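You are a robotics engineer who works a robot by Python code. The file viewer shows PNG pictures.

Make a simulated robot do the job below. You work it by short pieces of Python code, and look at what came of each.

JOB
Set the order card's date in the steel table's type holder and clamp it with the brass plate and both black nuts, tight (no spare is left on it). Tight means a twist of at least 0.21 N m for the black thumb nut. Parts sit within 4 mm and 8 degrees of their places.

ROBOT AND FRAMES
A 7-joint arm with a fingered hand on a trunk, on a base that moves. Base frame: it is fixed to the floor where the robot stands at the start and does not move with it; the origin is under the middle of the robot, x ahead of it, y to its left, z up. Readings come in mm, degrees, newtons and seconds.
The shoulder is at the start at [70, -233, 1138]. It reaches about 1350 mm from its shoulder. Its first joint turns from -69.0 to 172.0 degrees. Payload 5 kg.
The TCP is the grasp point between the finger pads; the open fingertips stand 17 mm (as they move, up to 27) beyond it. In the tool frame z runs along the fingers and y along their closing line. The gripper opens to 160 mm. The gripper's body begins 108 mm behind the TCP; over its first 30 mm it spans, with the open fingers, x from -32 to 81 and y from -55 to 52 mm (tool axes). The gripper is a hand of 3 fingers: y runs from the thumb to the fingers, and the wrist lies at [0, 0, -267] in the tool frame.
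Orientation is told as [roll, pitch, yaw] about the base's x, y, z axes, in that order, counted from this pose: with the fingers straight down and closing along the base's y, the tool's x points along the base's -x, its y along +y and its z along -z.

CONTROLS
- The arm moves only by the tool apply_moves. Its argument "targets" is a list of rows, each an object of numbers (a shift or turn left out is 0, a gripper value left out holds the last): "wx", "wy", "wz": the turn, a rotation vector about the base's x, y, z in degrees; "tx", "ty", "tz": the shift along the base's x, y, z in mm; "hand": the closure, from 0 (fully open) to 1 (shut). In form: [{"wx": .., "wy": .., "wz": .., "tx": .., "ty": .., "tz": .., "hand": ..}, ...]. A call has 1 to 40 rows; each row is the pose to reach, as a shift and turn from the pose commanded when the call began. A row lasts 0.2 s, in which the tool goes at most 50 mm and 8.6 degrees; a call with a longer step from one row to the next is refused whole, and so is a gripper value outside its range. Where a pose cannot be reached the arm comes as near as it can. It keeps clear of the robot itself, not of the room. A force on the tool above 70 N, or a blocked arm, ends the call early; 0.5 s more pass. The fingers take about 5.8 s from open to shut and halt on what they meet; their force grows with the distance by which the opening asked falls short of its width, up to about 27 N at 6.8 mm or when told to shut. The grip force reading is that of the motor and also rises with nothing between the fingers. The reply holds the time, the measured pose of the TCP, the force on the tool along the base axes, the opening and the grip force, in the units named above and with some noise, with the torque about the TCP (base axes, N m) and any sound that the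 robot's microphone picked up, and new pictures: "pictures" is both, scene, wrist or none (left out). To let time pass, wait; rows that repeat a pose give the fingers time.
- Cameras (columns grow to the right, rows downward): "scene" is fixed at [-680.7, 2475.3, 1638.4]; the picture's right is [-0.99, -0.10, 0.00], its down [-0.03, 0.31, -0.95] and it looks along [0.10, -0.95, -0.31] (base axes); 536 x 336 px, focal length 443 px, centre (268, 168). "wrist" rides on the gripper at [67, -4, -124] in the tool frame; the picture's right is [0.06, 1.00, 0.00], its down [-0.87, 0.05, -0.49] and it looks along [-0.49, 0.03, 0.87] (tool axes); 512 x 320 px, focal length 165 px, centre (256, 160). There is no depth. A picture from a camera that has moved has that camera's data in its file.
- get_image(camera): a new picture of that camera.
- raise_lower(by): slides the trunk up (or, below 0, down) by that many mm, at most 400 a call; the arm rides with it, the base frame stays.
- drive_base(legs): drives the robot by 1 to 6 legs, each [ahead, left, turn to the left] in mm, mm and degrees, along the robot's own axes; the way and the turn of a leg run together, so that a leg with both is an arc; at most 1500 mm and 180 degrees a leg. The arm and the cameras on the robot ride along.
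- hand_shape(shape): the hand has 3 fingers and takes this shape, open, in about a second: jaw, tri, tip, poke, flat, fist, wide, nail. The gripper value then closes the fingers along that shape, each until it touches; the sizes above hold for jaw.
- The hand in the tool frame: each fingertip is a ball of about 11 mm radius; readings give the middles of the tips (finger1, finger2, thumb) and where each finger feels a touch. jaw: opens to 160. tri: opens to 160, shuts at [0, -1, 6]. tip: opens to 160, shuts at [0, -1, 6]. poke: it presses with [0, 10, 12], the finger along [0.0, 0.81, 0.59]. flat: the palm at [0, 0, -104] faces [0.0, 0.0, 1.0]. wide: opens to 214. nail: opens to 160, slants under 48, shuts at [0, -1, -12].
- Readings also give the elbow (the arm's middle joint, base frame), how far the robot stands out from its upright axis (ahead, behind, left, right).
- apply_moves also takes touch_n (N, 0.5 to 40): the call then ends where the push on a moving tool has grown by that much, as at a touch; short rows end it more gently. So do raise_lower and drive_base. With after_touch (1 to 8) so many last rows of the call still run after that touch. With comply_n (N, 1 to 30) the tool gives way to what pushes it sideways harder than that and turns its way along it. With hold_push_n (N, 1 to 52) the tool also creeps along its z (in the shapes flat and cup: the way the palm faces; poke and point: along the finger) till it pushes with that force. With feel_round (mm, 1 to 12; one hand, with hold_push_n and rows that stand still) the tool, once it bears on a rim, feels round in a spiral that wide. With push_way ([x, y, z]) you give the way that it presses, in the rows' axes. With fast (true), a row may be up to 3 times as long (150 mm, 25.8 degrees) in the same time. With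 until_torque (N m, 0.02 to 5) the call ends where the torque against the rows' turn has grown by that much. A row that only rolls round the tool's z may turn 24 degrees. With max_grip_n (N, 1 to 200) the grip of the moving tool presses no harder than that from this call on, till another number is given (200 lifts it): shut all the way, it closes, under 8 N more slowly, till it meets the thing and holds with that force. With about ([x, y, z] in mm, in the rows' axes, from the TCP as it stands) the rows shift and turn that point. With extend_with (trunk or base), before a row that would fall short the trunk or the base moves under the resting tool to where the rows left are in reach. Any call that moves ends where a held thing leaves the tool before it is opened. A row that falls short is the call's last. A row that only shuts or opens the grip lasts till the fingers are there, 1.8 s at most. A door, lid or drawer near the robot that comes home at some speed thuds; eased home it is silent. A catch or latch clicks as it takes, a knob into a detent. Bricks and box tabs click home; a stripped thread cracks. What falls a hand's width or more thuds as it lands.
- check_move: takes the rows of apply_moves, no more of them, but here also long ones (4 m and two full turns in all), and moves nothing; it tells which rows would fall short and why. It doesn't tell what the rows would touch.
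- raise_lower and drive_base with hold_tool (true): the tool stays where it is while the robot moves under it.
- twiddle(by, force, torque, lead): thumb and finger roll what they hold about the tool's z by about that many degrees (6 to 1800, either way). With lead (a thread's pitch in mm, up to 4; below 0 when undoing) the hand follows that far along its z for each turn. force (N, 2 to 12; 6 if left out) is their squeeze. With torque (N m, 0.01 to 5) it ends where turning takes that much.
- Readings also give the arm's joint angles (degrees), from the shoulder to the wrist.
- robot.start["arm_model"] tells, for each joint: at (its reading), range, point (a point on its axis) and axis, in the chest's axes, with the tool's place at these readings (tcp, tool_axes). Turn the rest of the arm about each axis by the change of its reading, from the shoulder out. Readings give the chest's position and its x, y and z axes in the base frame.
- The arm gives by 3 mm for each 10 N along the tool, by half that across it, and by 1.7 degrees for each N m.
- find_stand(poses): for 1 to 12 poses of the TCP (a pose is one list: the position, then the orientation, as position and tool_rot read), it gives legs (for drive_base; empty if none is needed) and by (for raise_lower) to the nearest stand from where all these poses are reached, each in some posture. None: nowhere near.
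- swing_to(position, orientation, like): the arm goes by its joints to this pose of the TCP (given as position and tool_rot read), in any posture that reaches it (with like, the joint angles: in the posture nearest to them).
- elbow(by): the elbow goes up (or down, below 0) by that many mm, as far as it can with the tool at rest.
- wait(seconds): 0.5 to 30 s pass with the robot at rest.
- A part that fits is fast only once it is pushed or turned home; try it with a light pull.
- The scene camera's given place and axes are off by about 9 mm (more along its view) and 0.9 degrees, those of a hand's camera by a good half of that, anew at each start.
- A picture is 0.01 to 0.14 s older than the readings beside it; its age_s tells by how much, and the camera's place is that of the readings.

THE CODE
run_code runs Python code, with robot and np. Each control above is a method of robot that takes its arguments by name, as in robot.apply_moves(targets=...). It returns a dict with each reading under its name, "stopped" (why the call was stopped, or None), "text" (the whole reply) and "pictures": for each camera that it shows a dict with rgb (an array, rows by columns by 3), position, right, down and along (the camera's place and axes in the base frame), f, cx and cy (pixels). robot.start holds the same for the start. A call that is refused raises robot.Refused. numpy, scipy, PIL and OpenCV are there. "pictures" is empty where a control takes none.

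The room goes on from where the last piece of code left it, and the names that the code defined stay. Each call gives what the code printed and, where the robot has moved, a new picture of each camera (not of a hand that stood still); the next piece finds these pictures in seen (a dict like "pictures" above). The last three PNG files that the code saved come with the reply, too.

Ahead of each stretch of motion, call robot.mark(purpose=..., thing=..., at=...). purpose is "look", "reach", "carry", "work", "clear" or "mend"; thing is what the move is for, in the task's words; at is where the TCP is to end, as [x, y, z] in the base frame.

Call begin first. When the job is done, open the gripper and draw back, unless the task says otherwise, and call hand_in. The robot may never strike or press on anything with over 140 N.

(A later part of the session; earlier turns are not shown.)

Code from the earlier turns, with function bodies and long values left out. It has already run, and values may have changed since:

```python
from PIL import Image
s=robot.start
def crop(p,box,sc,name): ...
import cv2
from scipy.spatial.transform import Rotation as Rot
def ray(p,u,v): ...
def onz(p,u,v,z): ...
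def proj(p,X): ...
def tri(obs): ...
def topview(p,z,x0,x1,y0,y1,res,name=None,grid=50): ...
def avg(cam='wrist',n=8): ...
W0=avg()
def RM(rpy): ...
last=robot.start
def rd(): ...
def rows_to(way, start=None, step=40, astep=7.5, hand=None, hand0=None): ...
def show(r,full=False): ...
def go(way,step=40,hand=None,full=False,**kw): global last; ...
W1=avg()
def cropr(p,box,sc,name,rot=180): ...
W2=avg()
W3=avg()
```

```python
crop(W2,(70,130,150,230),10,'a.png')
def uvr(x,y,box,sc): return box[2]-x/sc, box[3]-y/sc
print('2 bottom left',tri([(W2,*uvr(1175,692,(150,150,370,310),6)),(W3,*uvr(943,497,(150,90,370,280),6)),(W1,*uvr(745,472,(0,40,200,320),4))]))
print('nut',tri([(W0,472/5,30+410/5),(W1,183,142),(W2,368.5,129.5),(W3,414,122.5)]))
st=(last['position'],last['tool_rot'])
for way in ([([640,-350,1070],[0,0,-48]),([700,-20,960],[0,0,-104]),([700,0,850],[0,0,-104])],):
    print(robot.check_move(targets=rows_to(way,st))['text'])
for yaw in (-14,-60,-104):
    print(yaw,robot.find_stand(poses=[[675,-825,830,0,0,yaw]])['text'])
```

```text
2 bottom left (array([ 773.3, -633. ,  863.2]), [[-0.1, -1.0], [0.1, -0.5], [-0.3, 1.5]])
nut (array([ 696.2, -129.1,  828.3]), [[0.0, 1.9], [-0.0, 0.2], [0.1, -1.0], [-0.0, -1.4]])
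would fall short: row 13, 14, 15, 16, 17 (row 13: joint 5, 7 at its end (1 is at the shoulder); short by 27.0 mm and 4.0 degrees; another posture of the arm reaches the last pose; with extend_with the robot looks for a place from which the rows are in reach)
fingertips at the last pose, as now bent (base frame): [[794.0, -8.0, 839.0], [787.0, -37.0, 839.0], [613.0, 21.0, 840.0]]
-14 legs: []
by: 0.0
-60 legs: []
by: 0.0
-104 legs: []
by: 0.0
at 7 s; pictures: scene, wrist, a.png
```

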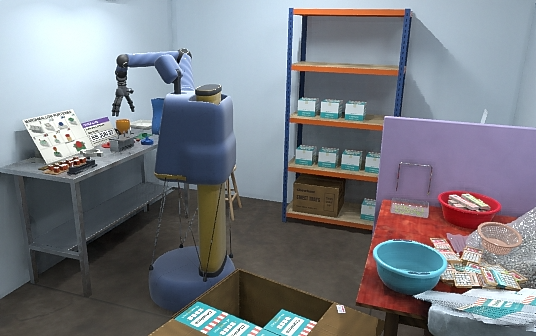

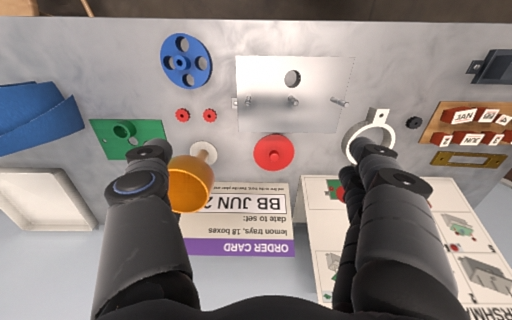

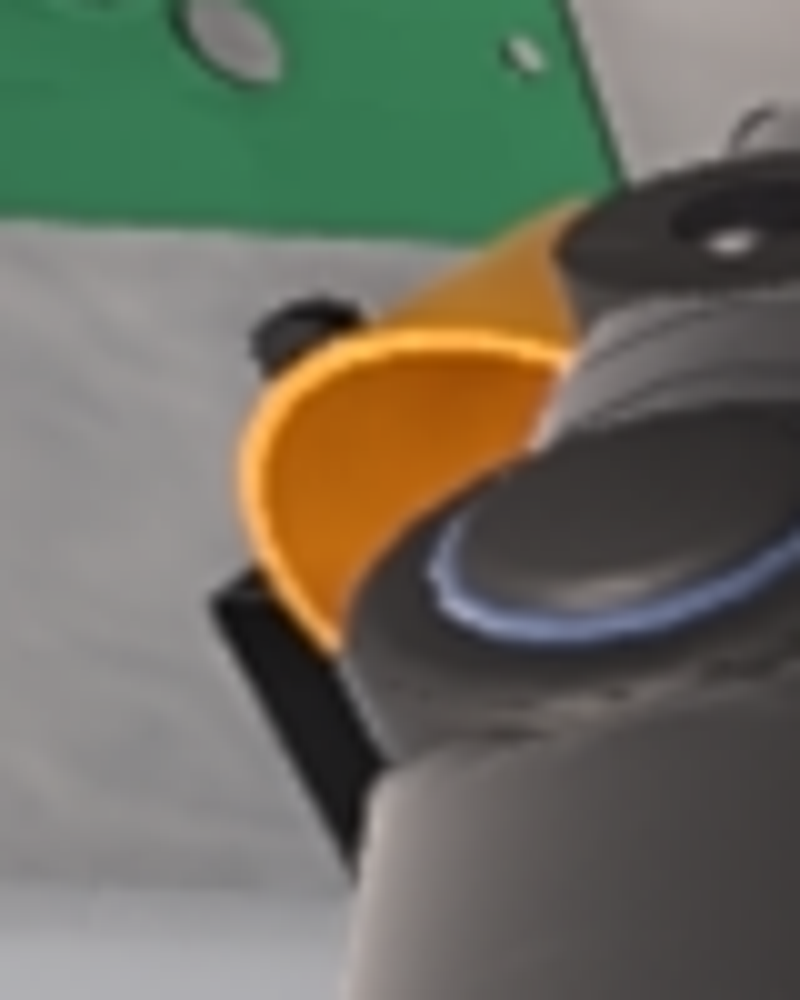

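```python
from scipy.optimize import least_squares
AM=robot.start['arm_model']
at=np.array(AM['at']);rng=np.array(AM['range']);pts=np.array(AM['point']);axs=np.array(AM['axis']);axs/=np.linalg.norm(axs,axis=1)[:,None]
def fk(q,chest=(4,-2,1138)):
    R=np.eye(3);t=np.zeros(3);js=[]
    for i in range(7):
        js.append(R@pts[i]+t+chest)
        Ri=Rot.from_rotvec(axs[i]*np.radians(q[i]-at[i])).as_matrix();ti=pts[i]-Ri@pts[i]
        t=R@ti+t;R=R@Ri
    return R@np.array(AM['tcp'])+t+chest,R@np.array(AM['tool_axes']).T,np.array(js)
print(fk(last['joint angles'])[0],last['position'])
def ik(pos,rpy,q0,dz=0,w=0.02):
    Rt=RM(rpy);mid=rng.mean(1);half=(rng[:,1]-rng[:,0])/2
    def f(q):
        p,R,_=fk(q,(4,-2,1138+dz))
        return np.r_[p-pos,5*np.degrees(Rot.from_matrix(R@Rt.T).as_rotvec()),w*100*((q-mid)/half)**4]
    r=least_squares(f,np.clip(q0,rng[:,0]+.1,rng[:,1]-.1),bounds=(rng[:,0],rng[:,1]))
    return r.x.round(),np.abs(r.fun[:6]).max().round(1),fk(r.x,(4,-2,1138+dz))[2][3].round()
for dz in (0,150,300):
  for pos in ([700,0,850],[630,150,870],[680,-820,830]):
    for yaw in (76,-14,-104):
        print(dz,pos,yaw,ik(np.array(pos),[0,0,yaw],last['joint angles'],dz))
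b1=lambda x,y:(W1,170+x/7,60+y/7)
b0=lambda x,y:(W0,x/5,30+y/5)
print('BB',tri([b0(708,456),b1(464,560)]))
print('JUL',tri([b0(928,518),b1(802,581)]))
print('block corner',tri([b0(700,230),b1(470,203)]),tri([b0(1025,333),b1(985,242)]))
print('stud',tri([b0(613,267),b1(382,287)]),tri([b0(970,381),b1(935,326)]))
print('board',tri([b0(569,350),b1(221,441)]),tri([b0(1103,507),b1(1043,502)]))
```

```text
[ 570.69868415 -462.51425458 1080.25602097] [574.3, -466.5, 1074.1]
0 [700, 0, 850] 76 (array([ 117.,   18., -119.,  108.,  -63.,   19.,   12.]), np.float64(0.0), array([ 560., -374., 1376.]))
0 [700, 0, 850] -14 (array([ 117.,   18., -119.,  108.,  -63.,   19.,  102.]), np.float64(0.0), array([ 561., -374., 1375.]))
0 [700, 0, 850] -104 (array([101.,  23., -98.,  99., -84.,  15., 172.]), np.float64(43.3), array([ 593., -416., 1240.]))
0 [630, 150, 870] 76 (array([ 119.,    4., -114.,  107.,  -61.,   22.,   27.]), np.float64(0.0), array([ 566., -243., 1403.]))
0 [630, 150, 870] -14 (array([ 119.,    4., -114.,  107.,  -61.,   22.,  116.]), np.float64(0.0), array([ 567., -244., 1401.]))
0 [630, 150, 870] -104 (array([104.,   6., -99.,  91., -84.,  24., 172.]), np.float64(78.6), array([ 616., -258., 1273.]))
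0 [680, -820, 830] 76 (array([ 124.,   71., -134.,   75.,  -82.,   13.,  -75.]), np.float64(0.0), array([ 259., -755., 1238.]))
0 [680, -820, 830] -14 (array([ 124.,   71., -134.,   75.,  -82.,   13.,   15.]), np.float64(0.0), array([ 259., -755., 1238.]))
0 [680, -820, 830] -104 (array([ 124.,   71., -134.,   75.,  -82.,   13.,  105.]), np.float64(0.0), array([ 259., -755., 1238.]))
150 [700, 0, 850] 76 (array([ 103.,   18., -119.,  105.,  -63.,    6.,   10.]), np.float64(0.0), array([ 604., -372., 1397.]))
150 [700, 0, 850] -14 (array([ 103.,   18., -119.,  105.,  -63.,    6.,  100.]), np.float64(0.0), array([ 604., -373., 1396.]))
150 [700, 0, 850] -104 (array([ 84.,  24., -92.,  98., -84.,  -2., 172.]), np.float64(31.9), array([ 595., -427., 1234.]))
150 [630, 150, 870] 76 (array([ 105.,    3., -116.,  105.,  -62.,    9.,   24.]), np.float64(0.0), array([ 616., -232., 1422.]))
150 [630, 150, 870] -14 (array([ 105.,    3., -116.,  105.,  -62.,    8.,  114.]), np.float64(0.0), array([ 617., -234., 1420.]))
150 [630, 150, 870] -104 (array([ 84.,  11., -91.,  93., -84.,   2., 172.]), np.float64(70.5), array([ 625., -300., 1232.]))
150 [680, -820, 830] 76 (array([  99.,   72., -118.,   73.,  -73.,    8.,  -75.]), np.float64(0.0), array([ 273., -759., 1306.]))
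150 [680, -820, 830] -14 (array([  99.,   72., -118.,   73.,  -73.,    8.,   15.]), np.float64(0.0), array([ 273., -759., 1306.]))
150 [680, -820, 830] -104 (array([  99.,   72., -117.,   73.,  -73.,    8.,  105.]), np.float64(0.0), array([ 273., -759., 1305.]))
300 [700, 0, 850] 76 (array([  88.,   17., -117.,   97.,  -63.,   -5.,    3.]), np.float64(0.0), array([ 615., -369., 1404.]))
300 [700, 0, 850] -14 (array([  88.,   17., -116.,   97.,  -63.,   -5.,   93.]), np.float64(0.0), array([ 615., -369., 1404.]))
300 [700, 0, 850] -104 (array([ 69.,  22., -88.,  93., -84., -19., 172.]), np.float64(7.9), array([ 570., -409., 1249.]))
300 [630, 150, 870] 76 (array([  90.,    3., -117.,   97.,  -63.,   -3.,   18.]), np.float64(0.0), array([ 632., -230., 1423.]))
300 [630, 150, 870] -14 (array([  90.,    3., -117.,   97.,  -64.,   -3.,  107.]), np.float64(0.0), array([ 632., -231., 1421.]))
300 [630, 150, 870] -104 (array([ 67.,  11., -86.,  90., -84., -18., 172.]), np.float64(40.4), array([ 583., -306., 1221.]))
300 [680, -820, 830] 76 (array([  76.,   68., -103.,   65.,  -64.,    6.,  -77.]), np.float64(0.0), array([ 301., -743., 1372.]))
300 [680, -820, 830] -14 (array([  76.,   68., -103.,   65.,  -64.,    6.,   13.]), np.float64(0.0), array([ 301., -743., 1372.]))
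300 [680, -820, 830] -104 (array([  75.,   68., -102.,   65.,  -64.,    6.,  102.]), np.float64(0.0), array([ 300., -743., 1371.]))
BB (array([702.7,   3.5, 850.6]), [[-0.0, 0.7], [-0.1, -0.8]])
JUL (array([729.9, 109.8, 849.1]), [[-0.1, 0.6], [-0.0, -0.8]])
block corner (array([598.9,  30. , 852.5]), [[0.2, 1.2], [-0.3, -1.4]]) (array([634.3, 169.9, 850. ]), [[-0.0, 1.2], [-0.0, -1.5]])
stud (array([612.7,   5.9, 879.6]), [[0.2, 0.9], [-0.2, -1.1]]) (array([651. , 149.5, 873.5]), [[0.0, 0.3], [-0.0, -0.4]])
board (array([659.7, -71.6, 821.5]), [[0.1, 0.3], [-0.1, -0.3]]) (array([729.2, 196.9, 819.1]), [[-0.1, 0.6], [0.0, -0.7]])
at 7 s; pictures: none, as the robot has not moved
```

```python
def campred(pos,rpy):
    R=RM(rpy);Rw=RM(s['tool_rot'])
    p=dict(W0);p['position']=np.array(pos)+R@Rw.T@(W0['position']-s['position'])
    for k in('right','down','along'):p[k]=R@Rw.T@W0[k]
    return p
print(proj(campred([650,-150,1060],[0,0,-14]),[[773,-633,863],[780,-690,880]]))
robot.mark(purpose='reach',thing='type piece BB',at=[702,4,845])
go([([650,-150,1060],[0,0,-14])])
W4=avg()
cropr(W4,(0,90,170,280),6,'b.png')
```

```text
[[ 76.06196887 192.96494522]
 [ 51.1064636  202.93427517]]
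{'stopped': None, 'clock': 9.6, 'position': [654.3, -151.4, 1052.0], 'tool_rot': [0.1, -0.1, -14.0], 'force': [0.2, -0.7, 0.8], 'wrist_torque': [-0.03, 0.02, -0.02], 'opening': 159.9, 'gripper_force': 0.0, 'fingertips': [[15.2, 89.7, 5.6], [-15.3, 90.1, 6.3], [0.5, -92.0, 5.5]], 'joint angles': [142.6, 30.6, -126.4, 116.9, -65.0, 35.9, 94.0]}
at 10 s; pictures: scene, wrist, b.png
```

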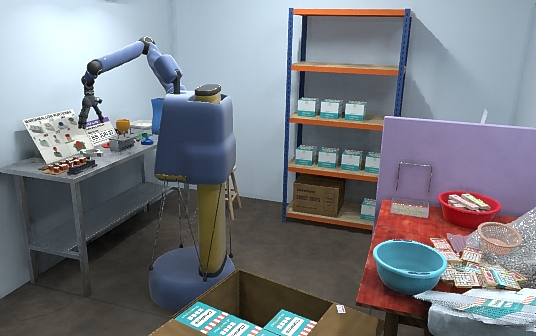

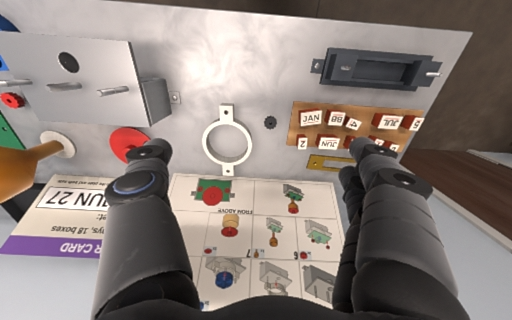

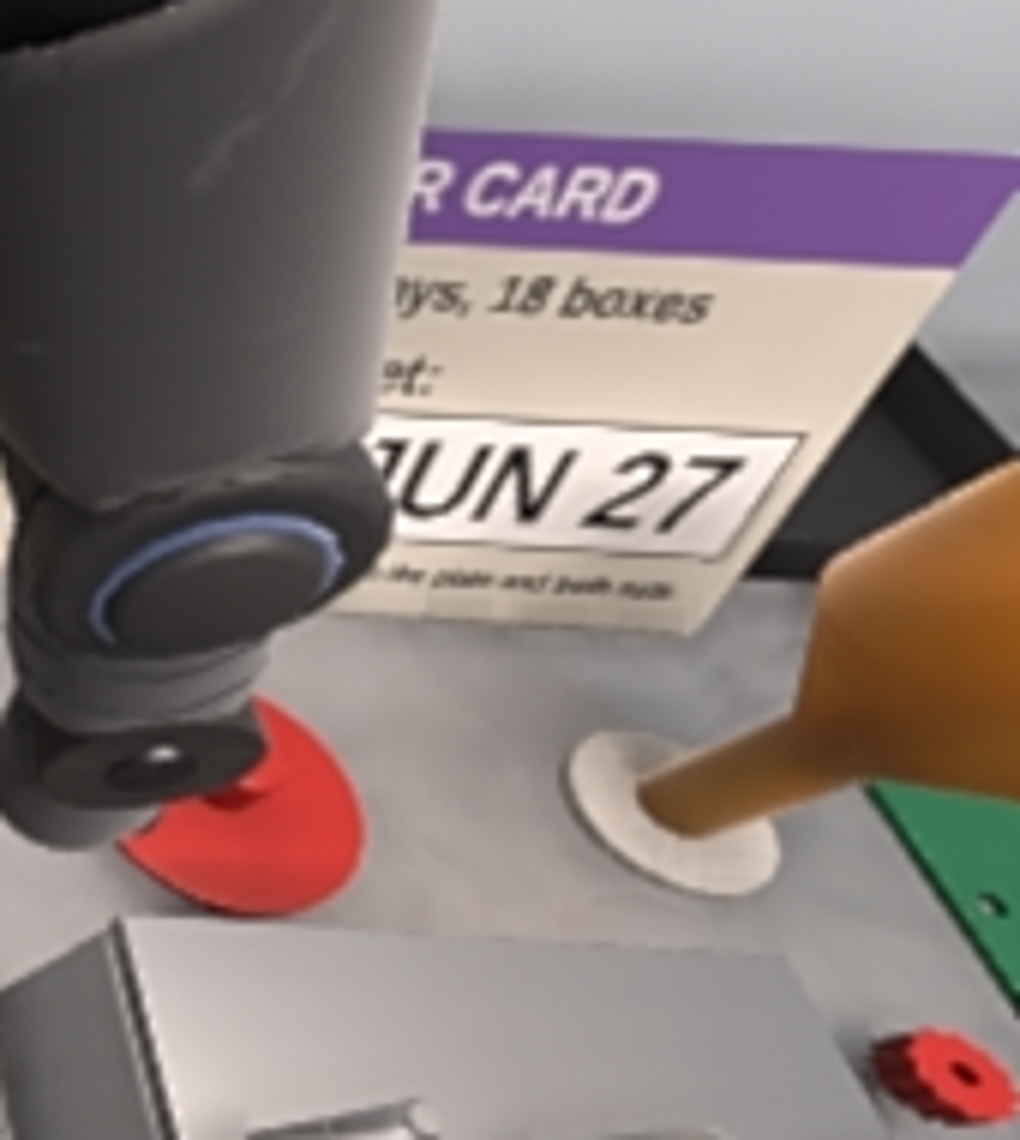

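```python
P={}
def pose_of(r): return np.array(r['position']),np.array(r['tool_rot'])
robot.mark(purpose='reach',thing='type piece BB',at=[702,4,848])
last=robot.hand_shape(shape='tip');show(last)
go([([690,0,990],[0,0,60]),([702,4,950],[0,0,76])],hand=0.74,full=True)
W5=avg()
topview(W5,850,560,900,-150,250,0.33,'a.png')
crop(avg('scene'),(30,90,140,190),9,'b.png')
```

```text
{'stopped': None, 'clock': 10.5, 'position': [654.3, -151.7, 1051.9], 'tool_rot': [0.2, -0.2, -14.0], 'force': [0.5, -1.2, 0.1], 'wrist_torque': [-0.01, -0.01, -0.03], 'opening': 159.9, 'gripper_force': 0.1, 'fingertips': [[15.2, 89.7, 5.6], [-15.3, 90.1, 6.3], [0.5, -92.0, 5.5]], 'joint angles': [142.5, 30.7, -126.3, 117.0, -64.9, 35.9, 94.0]}
clock: 14.1
position: [700.6, 6.1, 953.4]
tool_rot: [0.1, -0.1, 76.1]
force: [-0.1, 0.3, -0.2]
wrist_torque: [-0.03, -0.01, 0.0]
opening: 41.3
gripper_force: 0.1
shape: tip
fingertips: [[15.4, 31.0, 6.1], [-14.4, 31.0, 5.8], [-0.3, -33.3, 4.2]]
joint angles: [133.6, 13.3, -127.8, 108.8, -52.5, 31.9, 15.7]
elbow: [485.8, -332.1, 1502.9]
joints allow a turn about the tool's z of: [160.0, -190.0]
trunk travel left (down, up): [-528.0, 412.0]
robot x, y, heading: [-1.0, 1.2, -0.1]
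stands out: [785.0, 280.0, 280.0, 424.0]
chest position: [5.5, -2.9, 1138.0]
chest axes: [[1.0, 0.0, -0.0044], [0.0, 1.0, 0.0022], [0.0044, -0.0022, 1.0]]
at 14 s; pictures: scene, wrist, a.png, b.png
```

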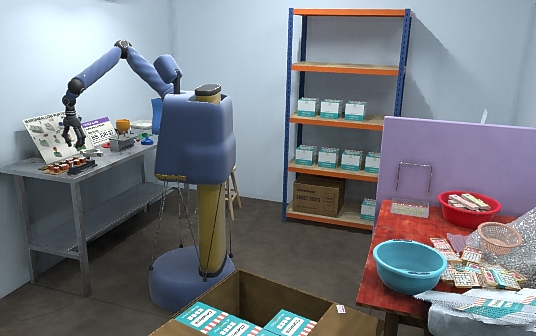

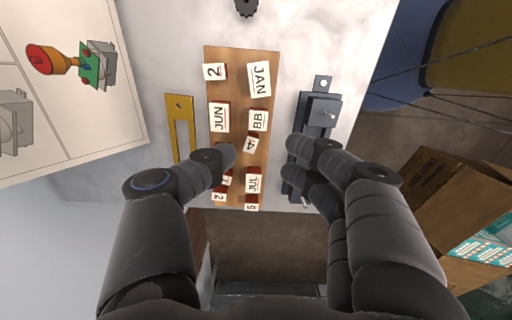

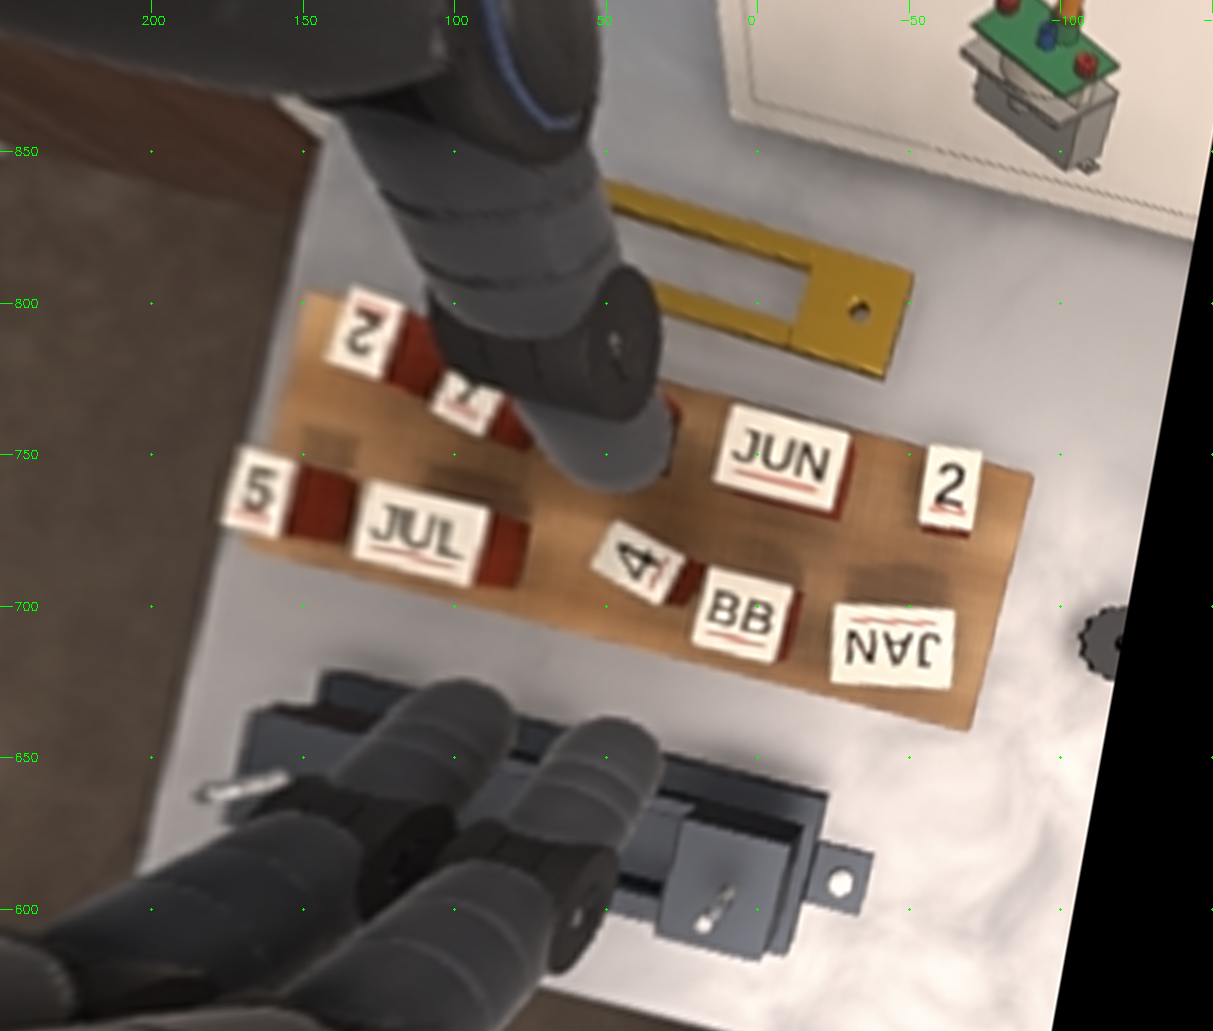

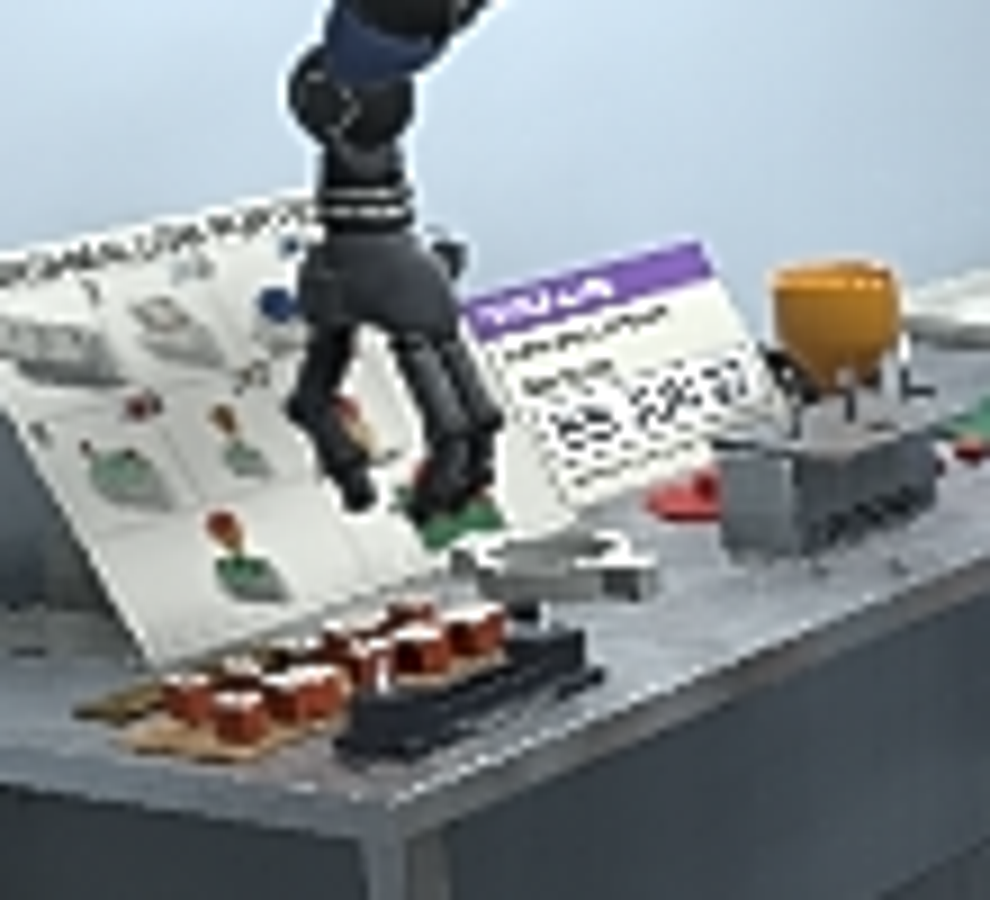

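```python
from scipy.ndimage import map_coordinates,gaussian_filter1d
# nominal camera mount in the tool frame
Rw=RM(last['tool_rot']);Cn=Rw.T@np.array([W5['right'],W5['down'],W5['along']]).T;cn=Rw.T@(W5['position']-last['position'])
print(Cn.round(4),cn)
def corr(p,c):
    q=dict(p);C=np.array([p['right'],p['down'],p['along']]).T
    q['position']=p['position']+C@c[:3];C2=C@Rot.from_rotvec(np.radians(c[3:6])).as_matrix()
    q['right'],q['down'],q['along']=C2.T;q['f']=p['f']*(1+c[6]/100);return q
def edgepts(p,A,B,n=8,w=2.5,sign=0,chan=None,trim=.18):
    # sign>0: brighter on the +normal side ; normal = left of A->B in the picture
    g=p['rgb'].astype(float);g=g.mean(2) if chan is None else g@np.array(chan,float)
    a,b=proj(p,A),proj(p,B);d=(b-a)/np.linalg.norm(b-a);nr=np.array([d[1],-d[0]])
    ts=np.arange(-w-1,w+1.01,.1);out=[]
    for t in np.linspace(trim,1-trim,n):
        c=a+(b-a)*t;xy=c+ts[:,None]*nr
        v=map_coordinates(g,[xy[:,1]-.5,xy[:,0]-.5],order=3,mode='nearest');dv=np.gradient(v)*10
        dv=np.abs(dv) if sign==0 else dv*sign
        k=10+np.argmax(dv[10:-10]);ww=np.clip(dv[k-10:k+11]-.4*dv[k],0,None)
        if dv[k]<3: continue
        out.append(c+nr*(ts[k-10:k+11]@ww/ww.sum()))
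    return np.array(out)
def rect(x,y,ang,w,d,z):
    a=np.radians(ang);ea=np.array([np.sin(a),-np.cos(a),0]);eb=np.array([np.cos(a),np.sin(a),0]);c=np.array([x,y,z])
    return [c+ea*i*w/2+eb*j*d/2 for i,j in((-1,-1),(1,-1),(1,1),(-1,1))]
def lres(p,A,B,e):
    a,b=proj(p,A),proj(p,B);d=(b-a)/np.linalg.norm(b-a);return (e-a)@np.array([d[1],-d[0]])
def fitrect(p,x,y,ang,w,d,z,chan=(0,0,1),sign=1,sides=(0,1,2,3),free=False,w0=3):
    v=np.array([x,y,ang,w,d],float)
    for it,ww in enumerate((w0,2,1.2)):
        c=rect(*v,z);E={i:edgepts(p,c[i],c[(i+1)%4],w=ww,sign=sign,chan=chan) for i in sides}
        E={i:e for i,e in E.items() if len(e)}
        def f(u):
            c=rect(*u,z);return np.r_[np.concatenate([lres(p,c[i],c[(i+1)%4],e) for i,e in E.items()]),(u[3:]-[w,d])*(0.01 if free and it==2 else 10)]
        r=least_squares(f,v,loss='soft_l1',f_scale=.3);v=r.x
    return v,E,np.sqrt(np.mean(r.fun**2))
def blobs(p,z=850):
    im=topview(p,z,660,820,-110,190,0.5,grid=0);m=((im[...,2]>195)&(im[...,0]>215)).astype(np.uint8)
    cs,_=cv2.findContours(m,cv2.RETR_EXTERNAL,cv2.CHAIN_APPROX_NONE);o=[]
    for c in cs:
        (u,v),(a,b),t=cv2.minAreaRect(c)
        if 1200<a*b<6000:o.append((820-v*.5,190-u*.5))
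    return np.array(o)
T={'BB':(699,4,-12,28),'JAN':(689,-45,-1,40),'JUN':(750,-9,-13,40),'2':(740,-64,-6,18),'JUL':(727,110,-14,40),'5':(739,164,-11,18),'2b':(793,129,-19,18),'4':(717,39,55,18),'7':(775,94,-28,18),'3':(766,43,-12,18)}
Ws={'W0':W0,'W1':W1,'W4':W4,'W5':W5,'W2':W2}
vis={'W0':['BB','JAN','2','JUL','5','4','7'],'W1':list(T),'W4':['BB','JAN','2','JUL','4','JUN'],'W5':['BB','JAN','2','JUL','4','JUN','5','2b'],'W2':['BB','JAN','JUN']}
OBS=[]
for wn,names in vis.items():
    p=Ws[wn];bl=blobs(p)
    for n in names:
        x,y,a,w=T[n]
        if len(bl):
            dd=np.linalg.norm(bl-[x,y],axis=1)
            if dd.min()<12:x,y=bl[dd.argmin()]
        v,E,e=fitrect(p,x,y,a,w,27,850,free=True,w0=2);print(wn,n,v.round(1),round(e,2))
        if e<.35:OBS.append((wn,n,E))
```

```text
[[ 0.0639 -0.8708 -0.4873]
 [ 0.998   0.057   0.0292]
 [ 0.0023 -0.4881  0.8727]] [  66.29688777   -3.67626491 -123.722503  ]
W0 BB [701.7   3.5 -13.6  28.9  27.6] 0.08
W0 JAN [691.8 -46.1  -2.7  41.1  27.4] 0.14
W0 2 [744.1 -65.2  -6.6  19.1  27.2] 0.13
W0 JUL [729.  110.5 -14.2  40.5  27.9] 0.06
W0 5 [742.5 163.4 -13.9  18.8  27.8] 0.08
W0 4 [719.3  38.4  61.6  19.7  27.6] 0.08
W0 7 [776.9  92.5 -27.5  18.6  27.9] 0.06
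W1 BB [704.7   3.2 -15.7  28.9  27.3] 0.07
W1 JAN [694.7 -46.4  -3.3  40.8  27.5] 0.11
W1 JUN [756.6  -9.9 -13.9  39.8  27. ] 0.09
W1 2 [746.9 -65.5  -8.3  18.7  26.7] 0.1
W1 JUL [731.8 109.6 -13.9  40.4  27. ] 0.09
W1 5 [745.2 162.4 -14.4  18.7  27.1] 0.1
W1 2b [798.2 127.6 -20.1  18.7  27.2] 0.08
W1 4 [722.3  38.   61.6  19.2  26.9] 0.07
W1 7 [779.4  91.9 -27.5  19.   27.2] 0.05
W1 3 [770.2  43.2 -15.1  18.2  27.4] 0.12
W4 BB [707.2   3.2 -14.   29.2  26.8] 0.09
W4 JAN [696.9 -47.2  -2.8  40.5  27. ] 0.1
W4 2 [749.1 -66.1  -7.7  18.7  26.8] 0.07
W4 JUL [734.5 109.9 -14.3  41.6  26.8] 0.08
W4 4 [724.8  37.6  61.6  18.4  27.2] 0.05
W4 JUN [759.3 -10.3 -13.4  41.   26.8] 0.08
W5 BB [697.1   5.3 -14.   28.2  26.1] 0.12
W5 JAN [686.9 -44.5  -2.8  39.8  26.2] 0.09
W5 2 [739.3 -63.5  -8.1  18.   26.2] 0.1
W5 JUL [724.3 111.7 -13.8  41.6  26.1] 0.14
W5 4 [714.5  39.7  61.2  18.2  26.4] 0.08
W5 JUN [749.1  -7.9 -14.1  40.1  26.6] 0.08
W5 5 [737.6 164.6 -15.6  19.1  25.6] 0.08
W5 2b [790.4 129.5 -19.5  18.6  25.8] 0.06
W2 BB [708.    0.9 -14.3  29.9  26.8] 0.1
W2 JAN [697.8 -48.8  -2.9  41.2  27.2] 0.07
W2 JUN [759.7 -12.3 -16.1  41.6  26.8] 0.08
at 14 s; pictures: none, as the robot has not moved
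```

```python
names=list(T)
def ba(OBS,Ws,sig=0.5):
    wn=list(Ws)
    def un(u):
        return u[:7],u[7],u[8],u[9],u[10:10+4*len(names)].reshape(-1,4),u[10+4*len(names):].reshape(-1,6)
    def f(u):
        c,z,d,bias,t,dv=un(u);r=[]
        cams={k:corr(Ws[k],c+np.r_[dv[i],0]) for i,k in enumerate(wn)}
        for k,n,E in OBS:
            cs=rect(*t[names.index(n)],d,z)
            for i,e in E.items(): r.append((lres(cams[k],cs[i],cs[(i+1)%4],e)-bias)/.25)
        r.append(c/[4,4,4,.5,.5,.5,.5]);r.append((dv/[sig,sig,sig,.08,.08,.08]).ravel())
        return np.concatenate(r)
    u0=np.r_[np.zeros(7),850,26,0,np.array([T[n] for n in names]).ravel(),np.zeros(6*len(wn))]
    r=least_squares(f,u0,loss='soft_l1');sd=np.sqrt(np.diag(np.linalg.inv(r.jac.T@r.jac)))
    return un(r.x),un(sd),np.sqrt(np.mean(r.fun**2))
np.set_printoptions(suppress=True,precision=2,linewidth=150)
sol,sd,e=ba(OBS,Ws)
print(e);print(sol[:4]);print(sd[:4]);print(dict(zip(names,sol[4])));print(sol[5])
CC=sol[0]
```

```text
0.510720765666823
(array([-4.37, -4.53, -1.98, -0.07,  0.19, -0.44, -0.1 ]), np.float64(848.843837512861), np.float64(25.240174926120506), np.float64(-0.38857332449054444))
(array([0.59, 2.67, 4.44, 0.1 , 0.08, 0.1 , 0.32]), np.float64(5.2065342244789266), np.float64(0.1602563485507281), np.float64(0.03537976220131546))
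{'BB': array([700.22,  -0.  , -13.72,  27.37]), 'JAN': array([690.45, -50.05,  -2.36,  39.16]), 'JUN': array([752.52, -12.8 , -13.77,  39.1 ]), '2': array([743.11, -68.69,  -7.4 ,  17.15]), 'JUL': array([726.56, 107.1 , -13.51,  39.35]), '5': array([739.6 , 160.35, -14.17,  16.99]), '2b': array([793.03, 125.66, -19.34,  16.82]), '4': array([717.51,  34.82,  61.91,  17.13]), '7': array([774.59,  89.6 , -27.02,  16.9 ]), '3': array([765.7 ,  40.68, -14.77,  16.39])}
[[ 0.13  0.01  0.31  0.01  0.07  0.02]
 [-0.23  0.09 -0.63  0.   -0.02  0.02]
 [ 0.02 -0.23  0.21  0.02 -0.06 -0.08]
 [-0.05 -0.05  0.02  0.01  0.    0.  ]
 [ 0.07  0.12 -0.12 -0.04  0.01  0.  ]]
at 14 s; pictures: none, as the robot has not moved
```

```python
def overlay(p,box,sc,name,polys=(),balls=(),pts_=(),gamma=1):
    a=p['rgb'] if gamma==1 else (255*(p['rgb']/255.)**gamma).astype(np.uint8)
    im=Image.fromarray(a).crop(box);im=np.array(im.resize((im.width*sc,im.height*sc),Image.BICUBIC))
    t=lambda X:((proj(p,X)-box[:2])*sc).round().astype(np.int32)
    for pl in polys: cv2.polylines(im,[t(np.array(pl))],True,(0,255,0),1)
    for c,r in balls:
        d=c-p['position'];L=np.linalg.norm(d);d/=L;e1=np.cross(d,[1,0,0]);e1/=np.linalg.norm(e1);e2=np.cross(d,e1);rr=r*L/np.sqrt(L*L-r*r)
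        cv2.polylines(im,[t(np.array([c+rr*(e1*np.cos(a)+e2*np.sin(a)) for a in np.linspace(0,6.283,40)]))],True,(255,0,0),1)
    for X in pts_: cv2.circle(im,tuple(int(v) for v in t(X)),3,(0,255,255),-1)
    Image.fromarray(im).save(name)
def tips(r): return [np.array(r['position'])+RM(r['tool_rot'])@np.array(f) for f in r['fingertips']]
r5=last
overlay(corr(W5,CC),(180,60,360,220),7,'a.png',balls=[(c,11) for c in tips(last)],gamma=.7)
overlay(corr(W4,CC),(300,35,455,105),9,'b.png',gamma=.6)
overlay(corr(W1,CC),(200,70,325,125),11,'c.png',gamma=.6)
```

```text
at 14 s; pictures: a.png, b.png, c.png
```

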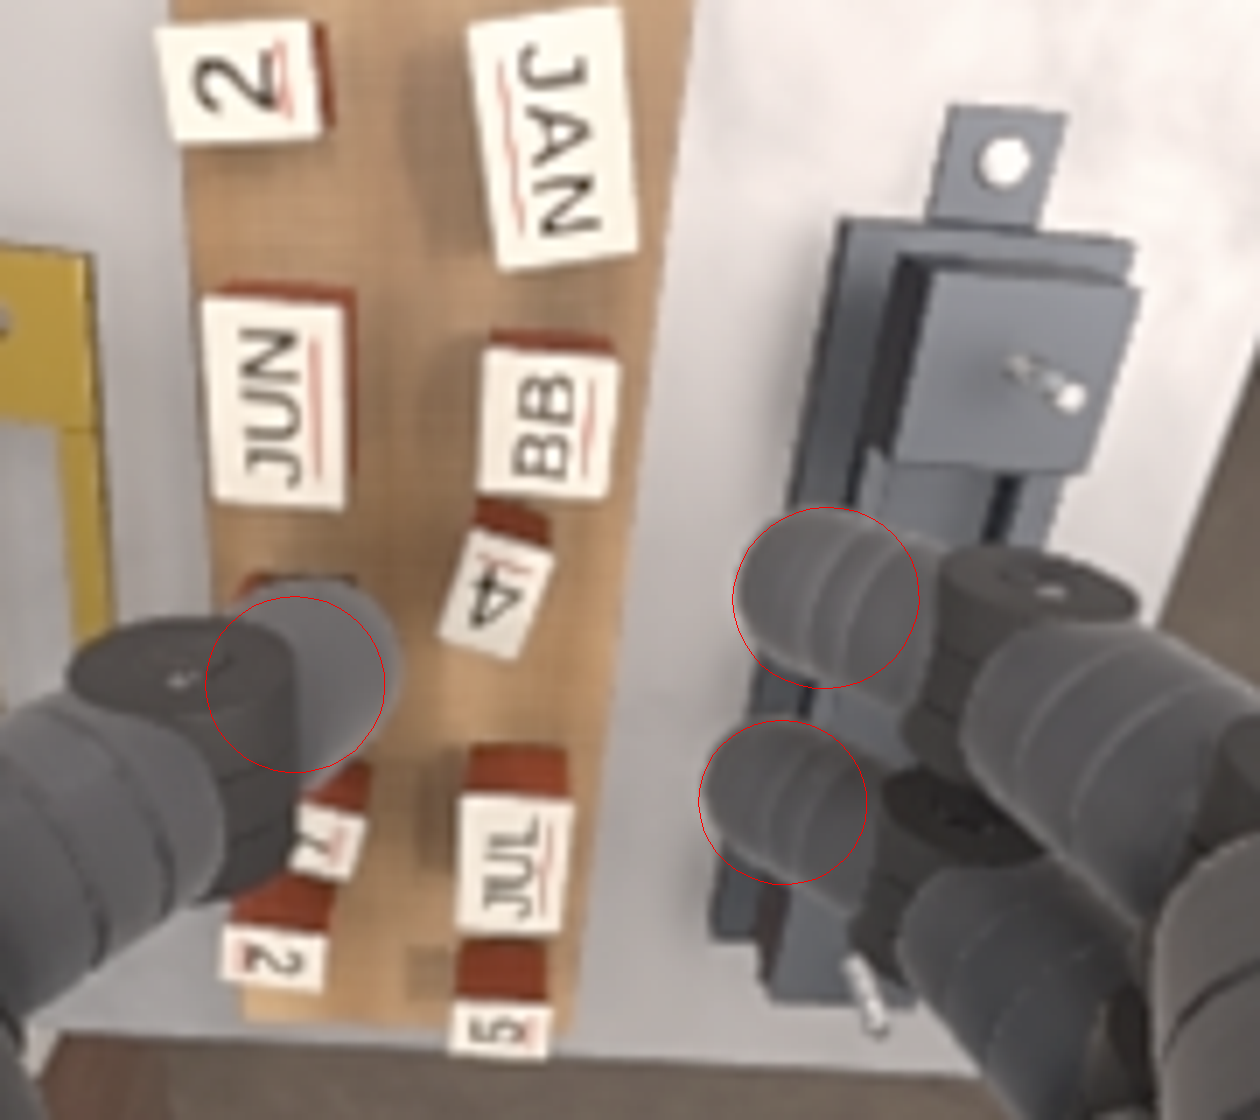

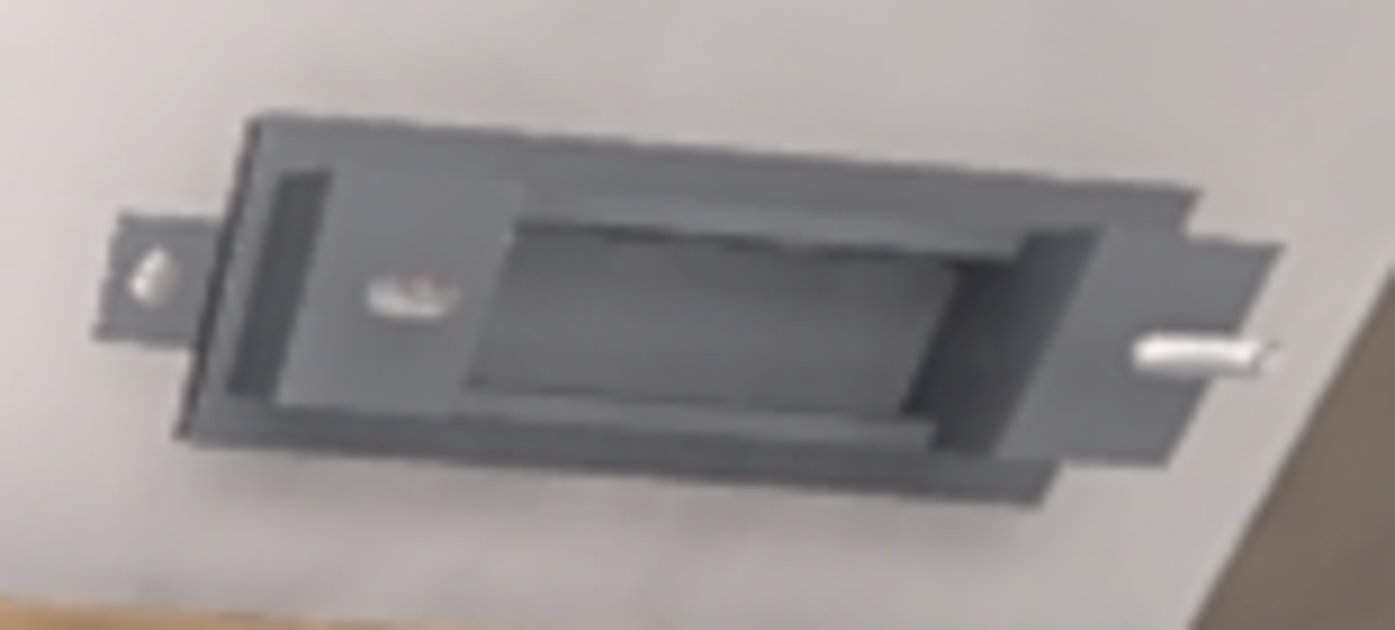

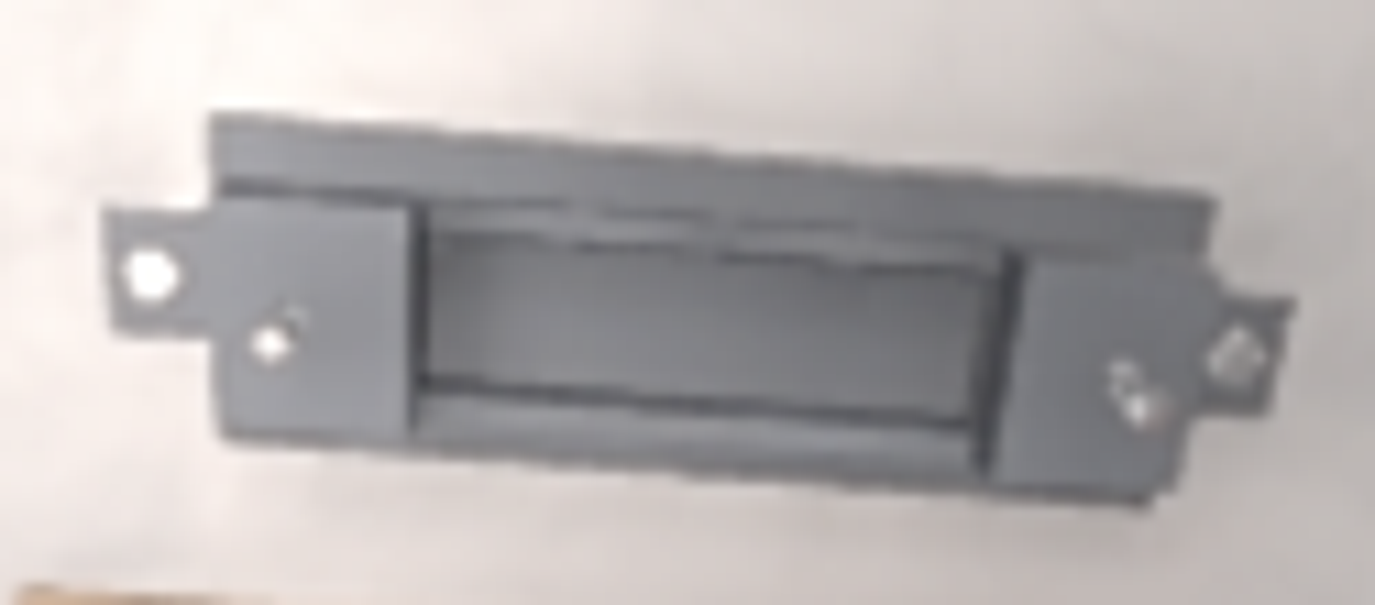

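```python
C0,C1,C2,C3,C4,C5=[corr(w,CC) for w in (W0,W1,W2,W3,W4,W5)]
o0=lambda x,y:(C0,x/5,30+y/5)
o1=lambda x,y:(C1,200+x/11,70+y/11)
o4=lambda x,y:(C4,300+x/9,35+y/9)
o5=lambda x,y:(C5,180+x/7,60+y/7)
ANG=-13.8
def axes(ang): a=np.radians(ang);return np.array([np.sin(a),-np.cos(a),0]),np.array([np.cos(a),np.sin(a),0])
ea,eb=axes(ANG);H=np.array([630.,74,0])
def ab(X): X=np.array(X);return np.array([(X-H)@ea,(X-H)@eb,X[2]])
def xyz(a,b,z): return H+ea*a+eb*b+np.array([0,0,z])
F={'base FR':[o1(210,113),o4(262,115),o5(1135,241),o0(643,178)],
'base FL':[o1(1217,198),o4(1203,188),o0(1055,308)],
'base BL':[o1(1152,505),o4(1040,505),o5(709,938),o0(1035,425)],
'base BR':[o4(190,442),o5(850,218)],
'blockR FL':[o1(410,207),o4(528,183),o5(1086,472),o0(700,230)],
'blockR BL':[o1(410,433),o4(455,412),o5(889,460),o0(700,320)],
'blockR FR':[o4(333,170),o5(1141,288),o0(607,204)],
'blockR BR':[o4(277,402),o5(932,268),o0(617,296)],
'blockL FR':[o1(1023,255),o4(1103,229),o0(950,311)],
'blockL BR':[o1(993,478),o4(995,455),o0(938,395)],
'blockL FL':[o4(1287,243),o0(1025,333)],
'blockL BL':[o4(1166,466),o5(771,1001),o1(1178,490)],
'studR top':[o1(270,343),o4(440,297),o5(1070,398),o0(613,267)],
'studR base':[o4(380,295),o5(1016,366)],
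'studL top':[o1(1143,407),o4(1258,355),o5(877,1024),o0(970,381)],
'studL base':[o4(1148,352),o5(855,966)],
'boltR':[o1(151,272),o4(153,277),o5(1004,161)],
'rail back inner R':[o1(420,385),o4(465,390)],
'rail back inner L':[o1(968,432),o4(935,422)],
'rail front inner L':[o1(1000,268),o4(1015,260)],
'floor BL':[o1(965,415),o4(900,412)],
'floor FL':[o1(985,270),o4(955,262)],
}
for k,o in F.items():
    X,e=tri(o);print(k,X,ab(X).round(1),e)
```

```text
base FR [576.9 -10.4 825.9] [ 94.6 -31.4 825.9] [[-0.6, 0.2], [0.1, -0.3], [0.2, 0.2], [0.5, 0.2]]
base FL [621.4 174.2 825.9] [-95.3 -32.3 825.9] [[0.4, -0.6], [-0.3, -0.5], [-0.2, 0.8]]
base BL [679.3 160.3 824.6] [-95.6  27.3 824.6] [[0.0, 0.1], [-0.6, -0.2], [0.4, 0.3], [0.1, 0.2]]
base BR [634.3 -24.7 827.8] [ 94.8  27.7 827.8] [[-0.3, 0.2], [0.2, 0.4]]
blockR FL [595.7  26.6 853.9] [ 54.2 -22.  853.9] [[-0.2, -0.1], [-0.4, -0.7], [0.3, 0.5], [0.3, 0.7]]
blockR BL [633.5  17.4 854.3] [ 54.1  16.9 854.3] [[-0.5, 0.1], [-0.4, -0.0], [0.9, 0.4], [0.6, 0.5]]
blockR FR [588.   -9.1 856.1] [ 90.7 -21.  856.1] [[-0.1, -0.3], [1.1, -0.4], [0.6, 0.8]]
blockR BR [625.4 -17.9 855.3] [ 90.3  17.5 855.3] [[-0.6, 0.0], [0.9, 0.5], [0.3, 0.5]]
blockL FR [621.5 132.4 854.3] [-54.7 -22.2 854.3] [[0.5, -0.1], [-0.3, -0.7], [-0.2, 0.5]]
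blockL BR [659.3 123.2 855.9] [-54.8  16.7 855.9] [[-0.1, 0.0], [0.2, -0.3], [0.1, 0.2]]
blockL FL [629.2 167.  854.8] [-90.1 -23.  854.8] [[0.3, -1.2], [0.0, 0.8]]
blockL BL [667.8 157.6 854.3] [-90.2  16.8 854.3] [[-0.4, -0.2], [-0.1, 0.4], [-0.0, 0.0]]
studR top [609.9   1.6 878.8] [ 75.1  -2.2 878.8] [[-0.3, -0.1], [0.2, -0.4], [0.3, -0.2], [0.5, 0.5]]
studR base [610.5   2.2 853.9] [ 74.4  -1.8 853.9] [[0.1, -0.0], [-0.0, -0.0]]
studL top [645.8 146.5 876.9] [-74.2  -1.9 876.9] [[0.2, 0.0], [-0.7, 0.4], [0.2, 0.3], [-0.0, -0.2]]
studL base [645.9 148.  854.6] [-75.7  -2.2 854.6] [[0.1, 0.0], [0.0, -0.0]]
boltR [601.9 -29.5 820. ] [107.2  -2.6 820. ] [[-0.0, -0.0], [0.0, -0.0], [-0.1, 0.0]]
rail back inner R [628.4  21.5 849.8] [ 51.4  11.  849.8] [[0.3, 1.1], [-0.0, -1.3]]
rail back inner L [654.4 121.9 840.4] [-52.3  12.3 840.4] [[0.0, 0.2], [0.0, -0.2]]
rail front inner L [626.3 129.9 840.1] [-53.4 -16.9 840.1] [[0.1, 0.4], [0.1, -0.5]]
floor BL [653.8 123.3 828.8] [-53.6  11.4 828.8] [[0.0, 0.1], [0.0, -0.1]]
floor FL [627.4 129.4 826.3] [-53.2 -15.7 826.3] [[-0.0, -0.1], [0.0, 0.2]]
at 14 s; pictures: none, as the robot has not moved
```

```python
H=xyz(-0.2,-2.3,0);print(H)
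def toolcam(p,r):
    R=RM(r['tool_rot']);q=dict(p);q['position']=R.T@(p['position']-r['position'])
    for k in('right','down','along'):q[k]=R.T@p[k]
    return q
def onx(p,u,v,x):
    o,d=ray(p,u,v); return o+d*(x-o[0])/d[0]
TC5=toolcam(C5,r5);print(TC5['position'])
for x in (26,27,28): print('f1 dip',onx(TC5,330,144.3,x),'pip',onx(TC5,384,173,x+1))
for x in (12,13,14): print('th dip',onx(TC5,206,157,x),'pip',onx(TC5,147,180,x+2))
for n,t in zip(names,sol[4]): print(n,ab([t[0],t[1],0])[:2],t[2]-ANG)
overlay(TC5,(110,110,420,260),4,'a.png',gamma=.5)
```

```text
[627.81  74.74   0.  ]
[  70.93   -8.35 -123.24]
f1 dip [ 26.    48.66 -12.44] pip [ 27.    62.79 -49.88]
f1 dip [ 27.    47.39 -14.91] pip [ 28.    61.17 -51.55]
f1 dip [ 28.    46.12 -17.37] pip [ 29.    59.55 -53.22]
th dip [ 12.   -40.61 -18.3 ] pip [ 14.   -63.22 -51.25]
th dip [ 13.   -40.07 -20.08] pip [ 15.   -62.26 -52.51]
th dip [ 14.   -39.52 -21.86] pip [ 16.   -61.29 -53.78]
BB [55.32 88.14] 0.07683426650433312
JAN [106.25  90.6 ] 11.43658162682185
JUN [ 55.27 141.99] 0.0317374697502224
2 [111.79 146.18] 6.403599653785392
JUL [-54.98  88.17] 0.29494966348129026
5 [-109.8    88.14] -0.3657861962530884
2b [-88.86 148.3 ] -5.54218804554678
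4 [17.38 96.63] 75.71210242169374
7 [-49.44 138.99] -13.218924674425793
3 [  0.19 142.03] -0.9668388454565324
at 14 s; pictures: a.png
```

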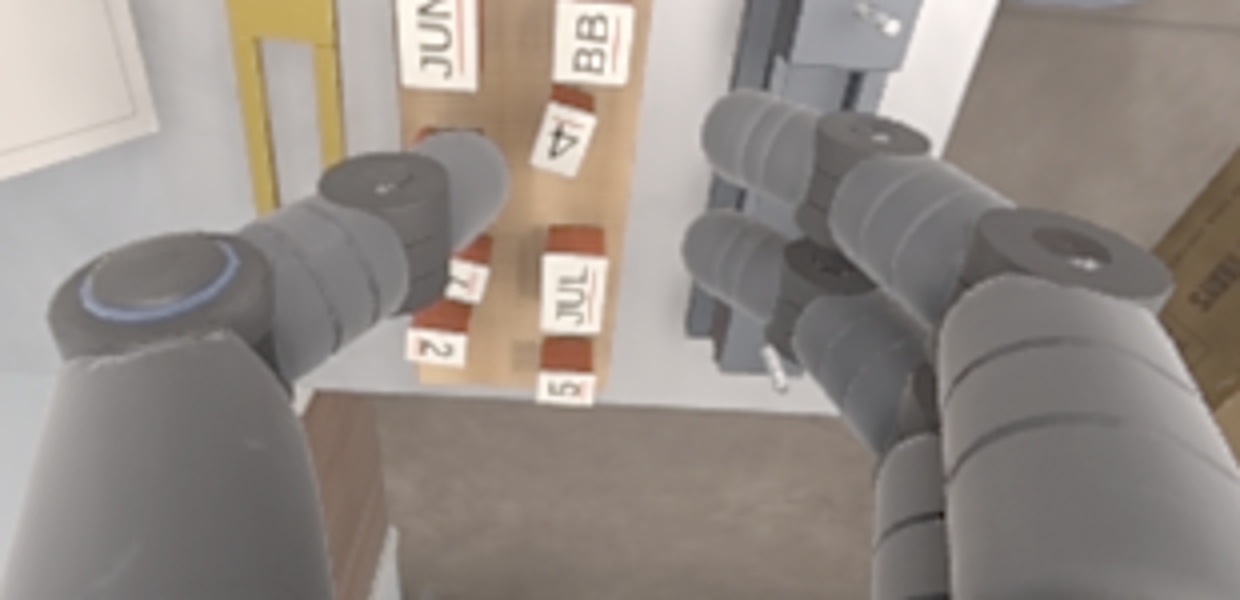

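```python
def ballpts(p,c,r,a0,a1,w=2.5):
    g=p['rgb'].astype(float);c0=proj(p,c);out=[]
    d=c-p['position'];L=np.linalg.norm(d)
    for a in np.radians(np.linspace(a0,a1,12)):
        n=np.array([np.cos(a),-np.sin(a)]);ts=np.arange(5,30,.1)
        ds=np.array([np.linalg.norm(np.cross(d,ray(p,*(c0+t*n))[1])) for t in ts]);t0=ts[np.argmin(abs(ds-r))]
        ts=t0+np.arange(-w,w,.1);xy=c0+ts[:,None]*n
        dv=sum(np.gradient(map_coordinates(g[...,k],[xy[:,1]-.5,xy[:,0]-.5],order=3))**2 for k in range(3))
        out.append(xy[np.argmax(dv)])
    return np.array(out)
tipsO=np.array([[15.2, 89.7, 5.6], [-15.3, 90.1, 6.3], [0.5, -92.0, 5.5]]);tips5=np.array(r5['fingertips'])
TN=toolcam(W5,r5)
BO=[]
for W,tp,i,a0,a1 in [(W5,tips5,0,90,230),(W5,tips5,1,110,230),(W5,tips5,2,-40,70),(W2,tipsO,0,70,200),(W1,tipsO,0,70,200),(W1,tipsO,1,120,200),(W1,tipsO,2,-20,80),(W3,tipsO,2,-20,100)]:
    q=dict(TC5);q['rgb']=W['rgb'];BO.append((tp[i],i,ballpts(q,tp[i],12.5 if i==2 else 11,a0,a1)))
def bres(c,rf,rt):
    q=corr(TN,c);return [np.array([np.linalg.norm(np.cross(t-q['position'],ray(q,*uv)[1]))-(rt if i==2 else rf) for uv in e]) for t,i,e in BO]
print([ (r.mean().round(2),r.std().round(2)) for r in bres(CC,11,12.5)])
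zc=np.array([TN['right'][2],TN['down'][2],TN['along'][2]])
r=least_squares(lambda u:np.concatenate(bres(CC+np.r_[u[:3],0,0,0,0],u[3],u[4])),[0,0,0,11,12.5],loss='soft_l1',f_scale=.3)
print(r.x,corr(TN,CC+np.r_[r.x[:3],0,0,0,0])['position'],TC5['position'],r.fun.std())
```

```text
[(np.float64(-0.23), np.float64(0.6)), (np.float64(-0.3), np.float64(1.09)), (np.float64(0.72), np.float64(1.01)), (np.float64(1.16), np.float64(0.86)), (np.float64(1.25), np.float64(0.76)), (np.float64(1.3), np.float64(0.88)), (np.float64(0.89), np.float64(0.57)), (np.float64(0.64), np.float64(0.93))]
[-1.22  1.46 -4.37 11.08 11.13] [  71.71   -9.62 -127.78] [  70.93   -8.35 -123.24] 0.5136342769007225
at 14 s; pictures: none, as the robot has not moved
```

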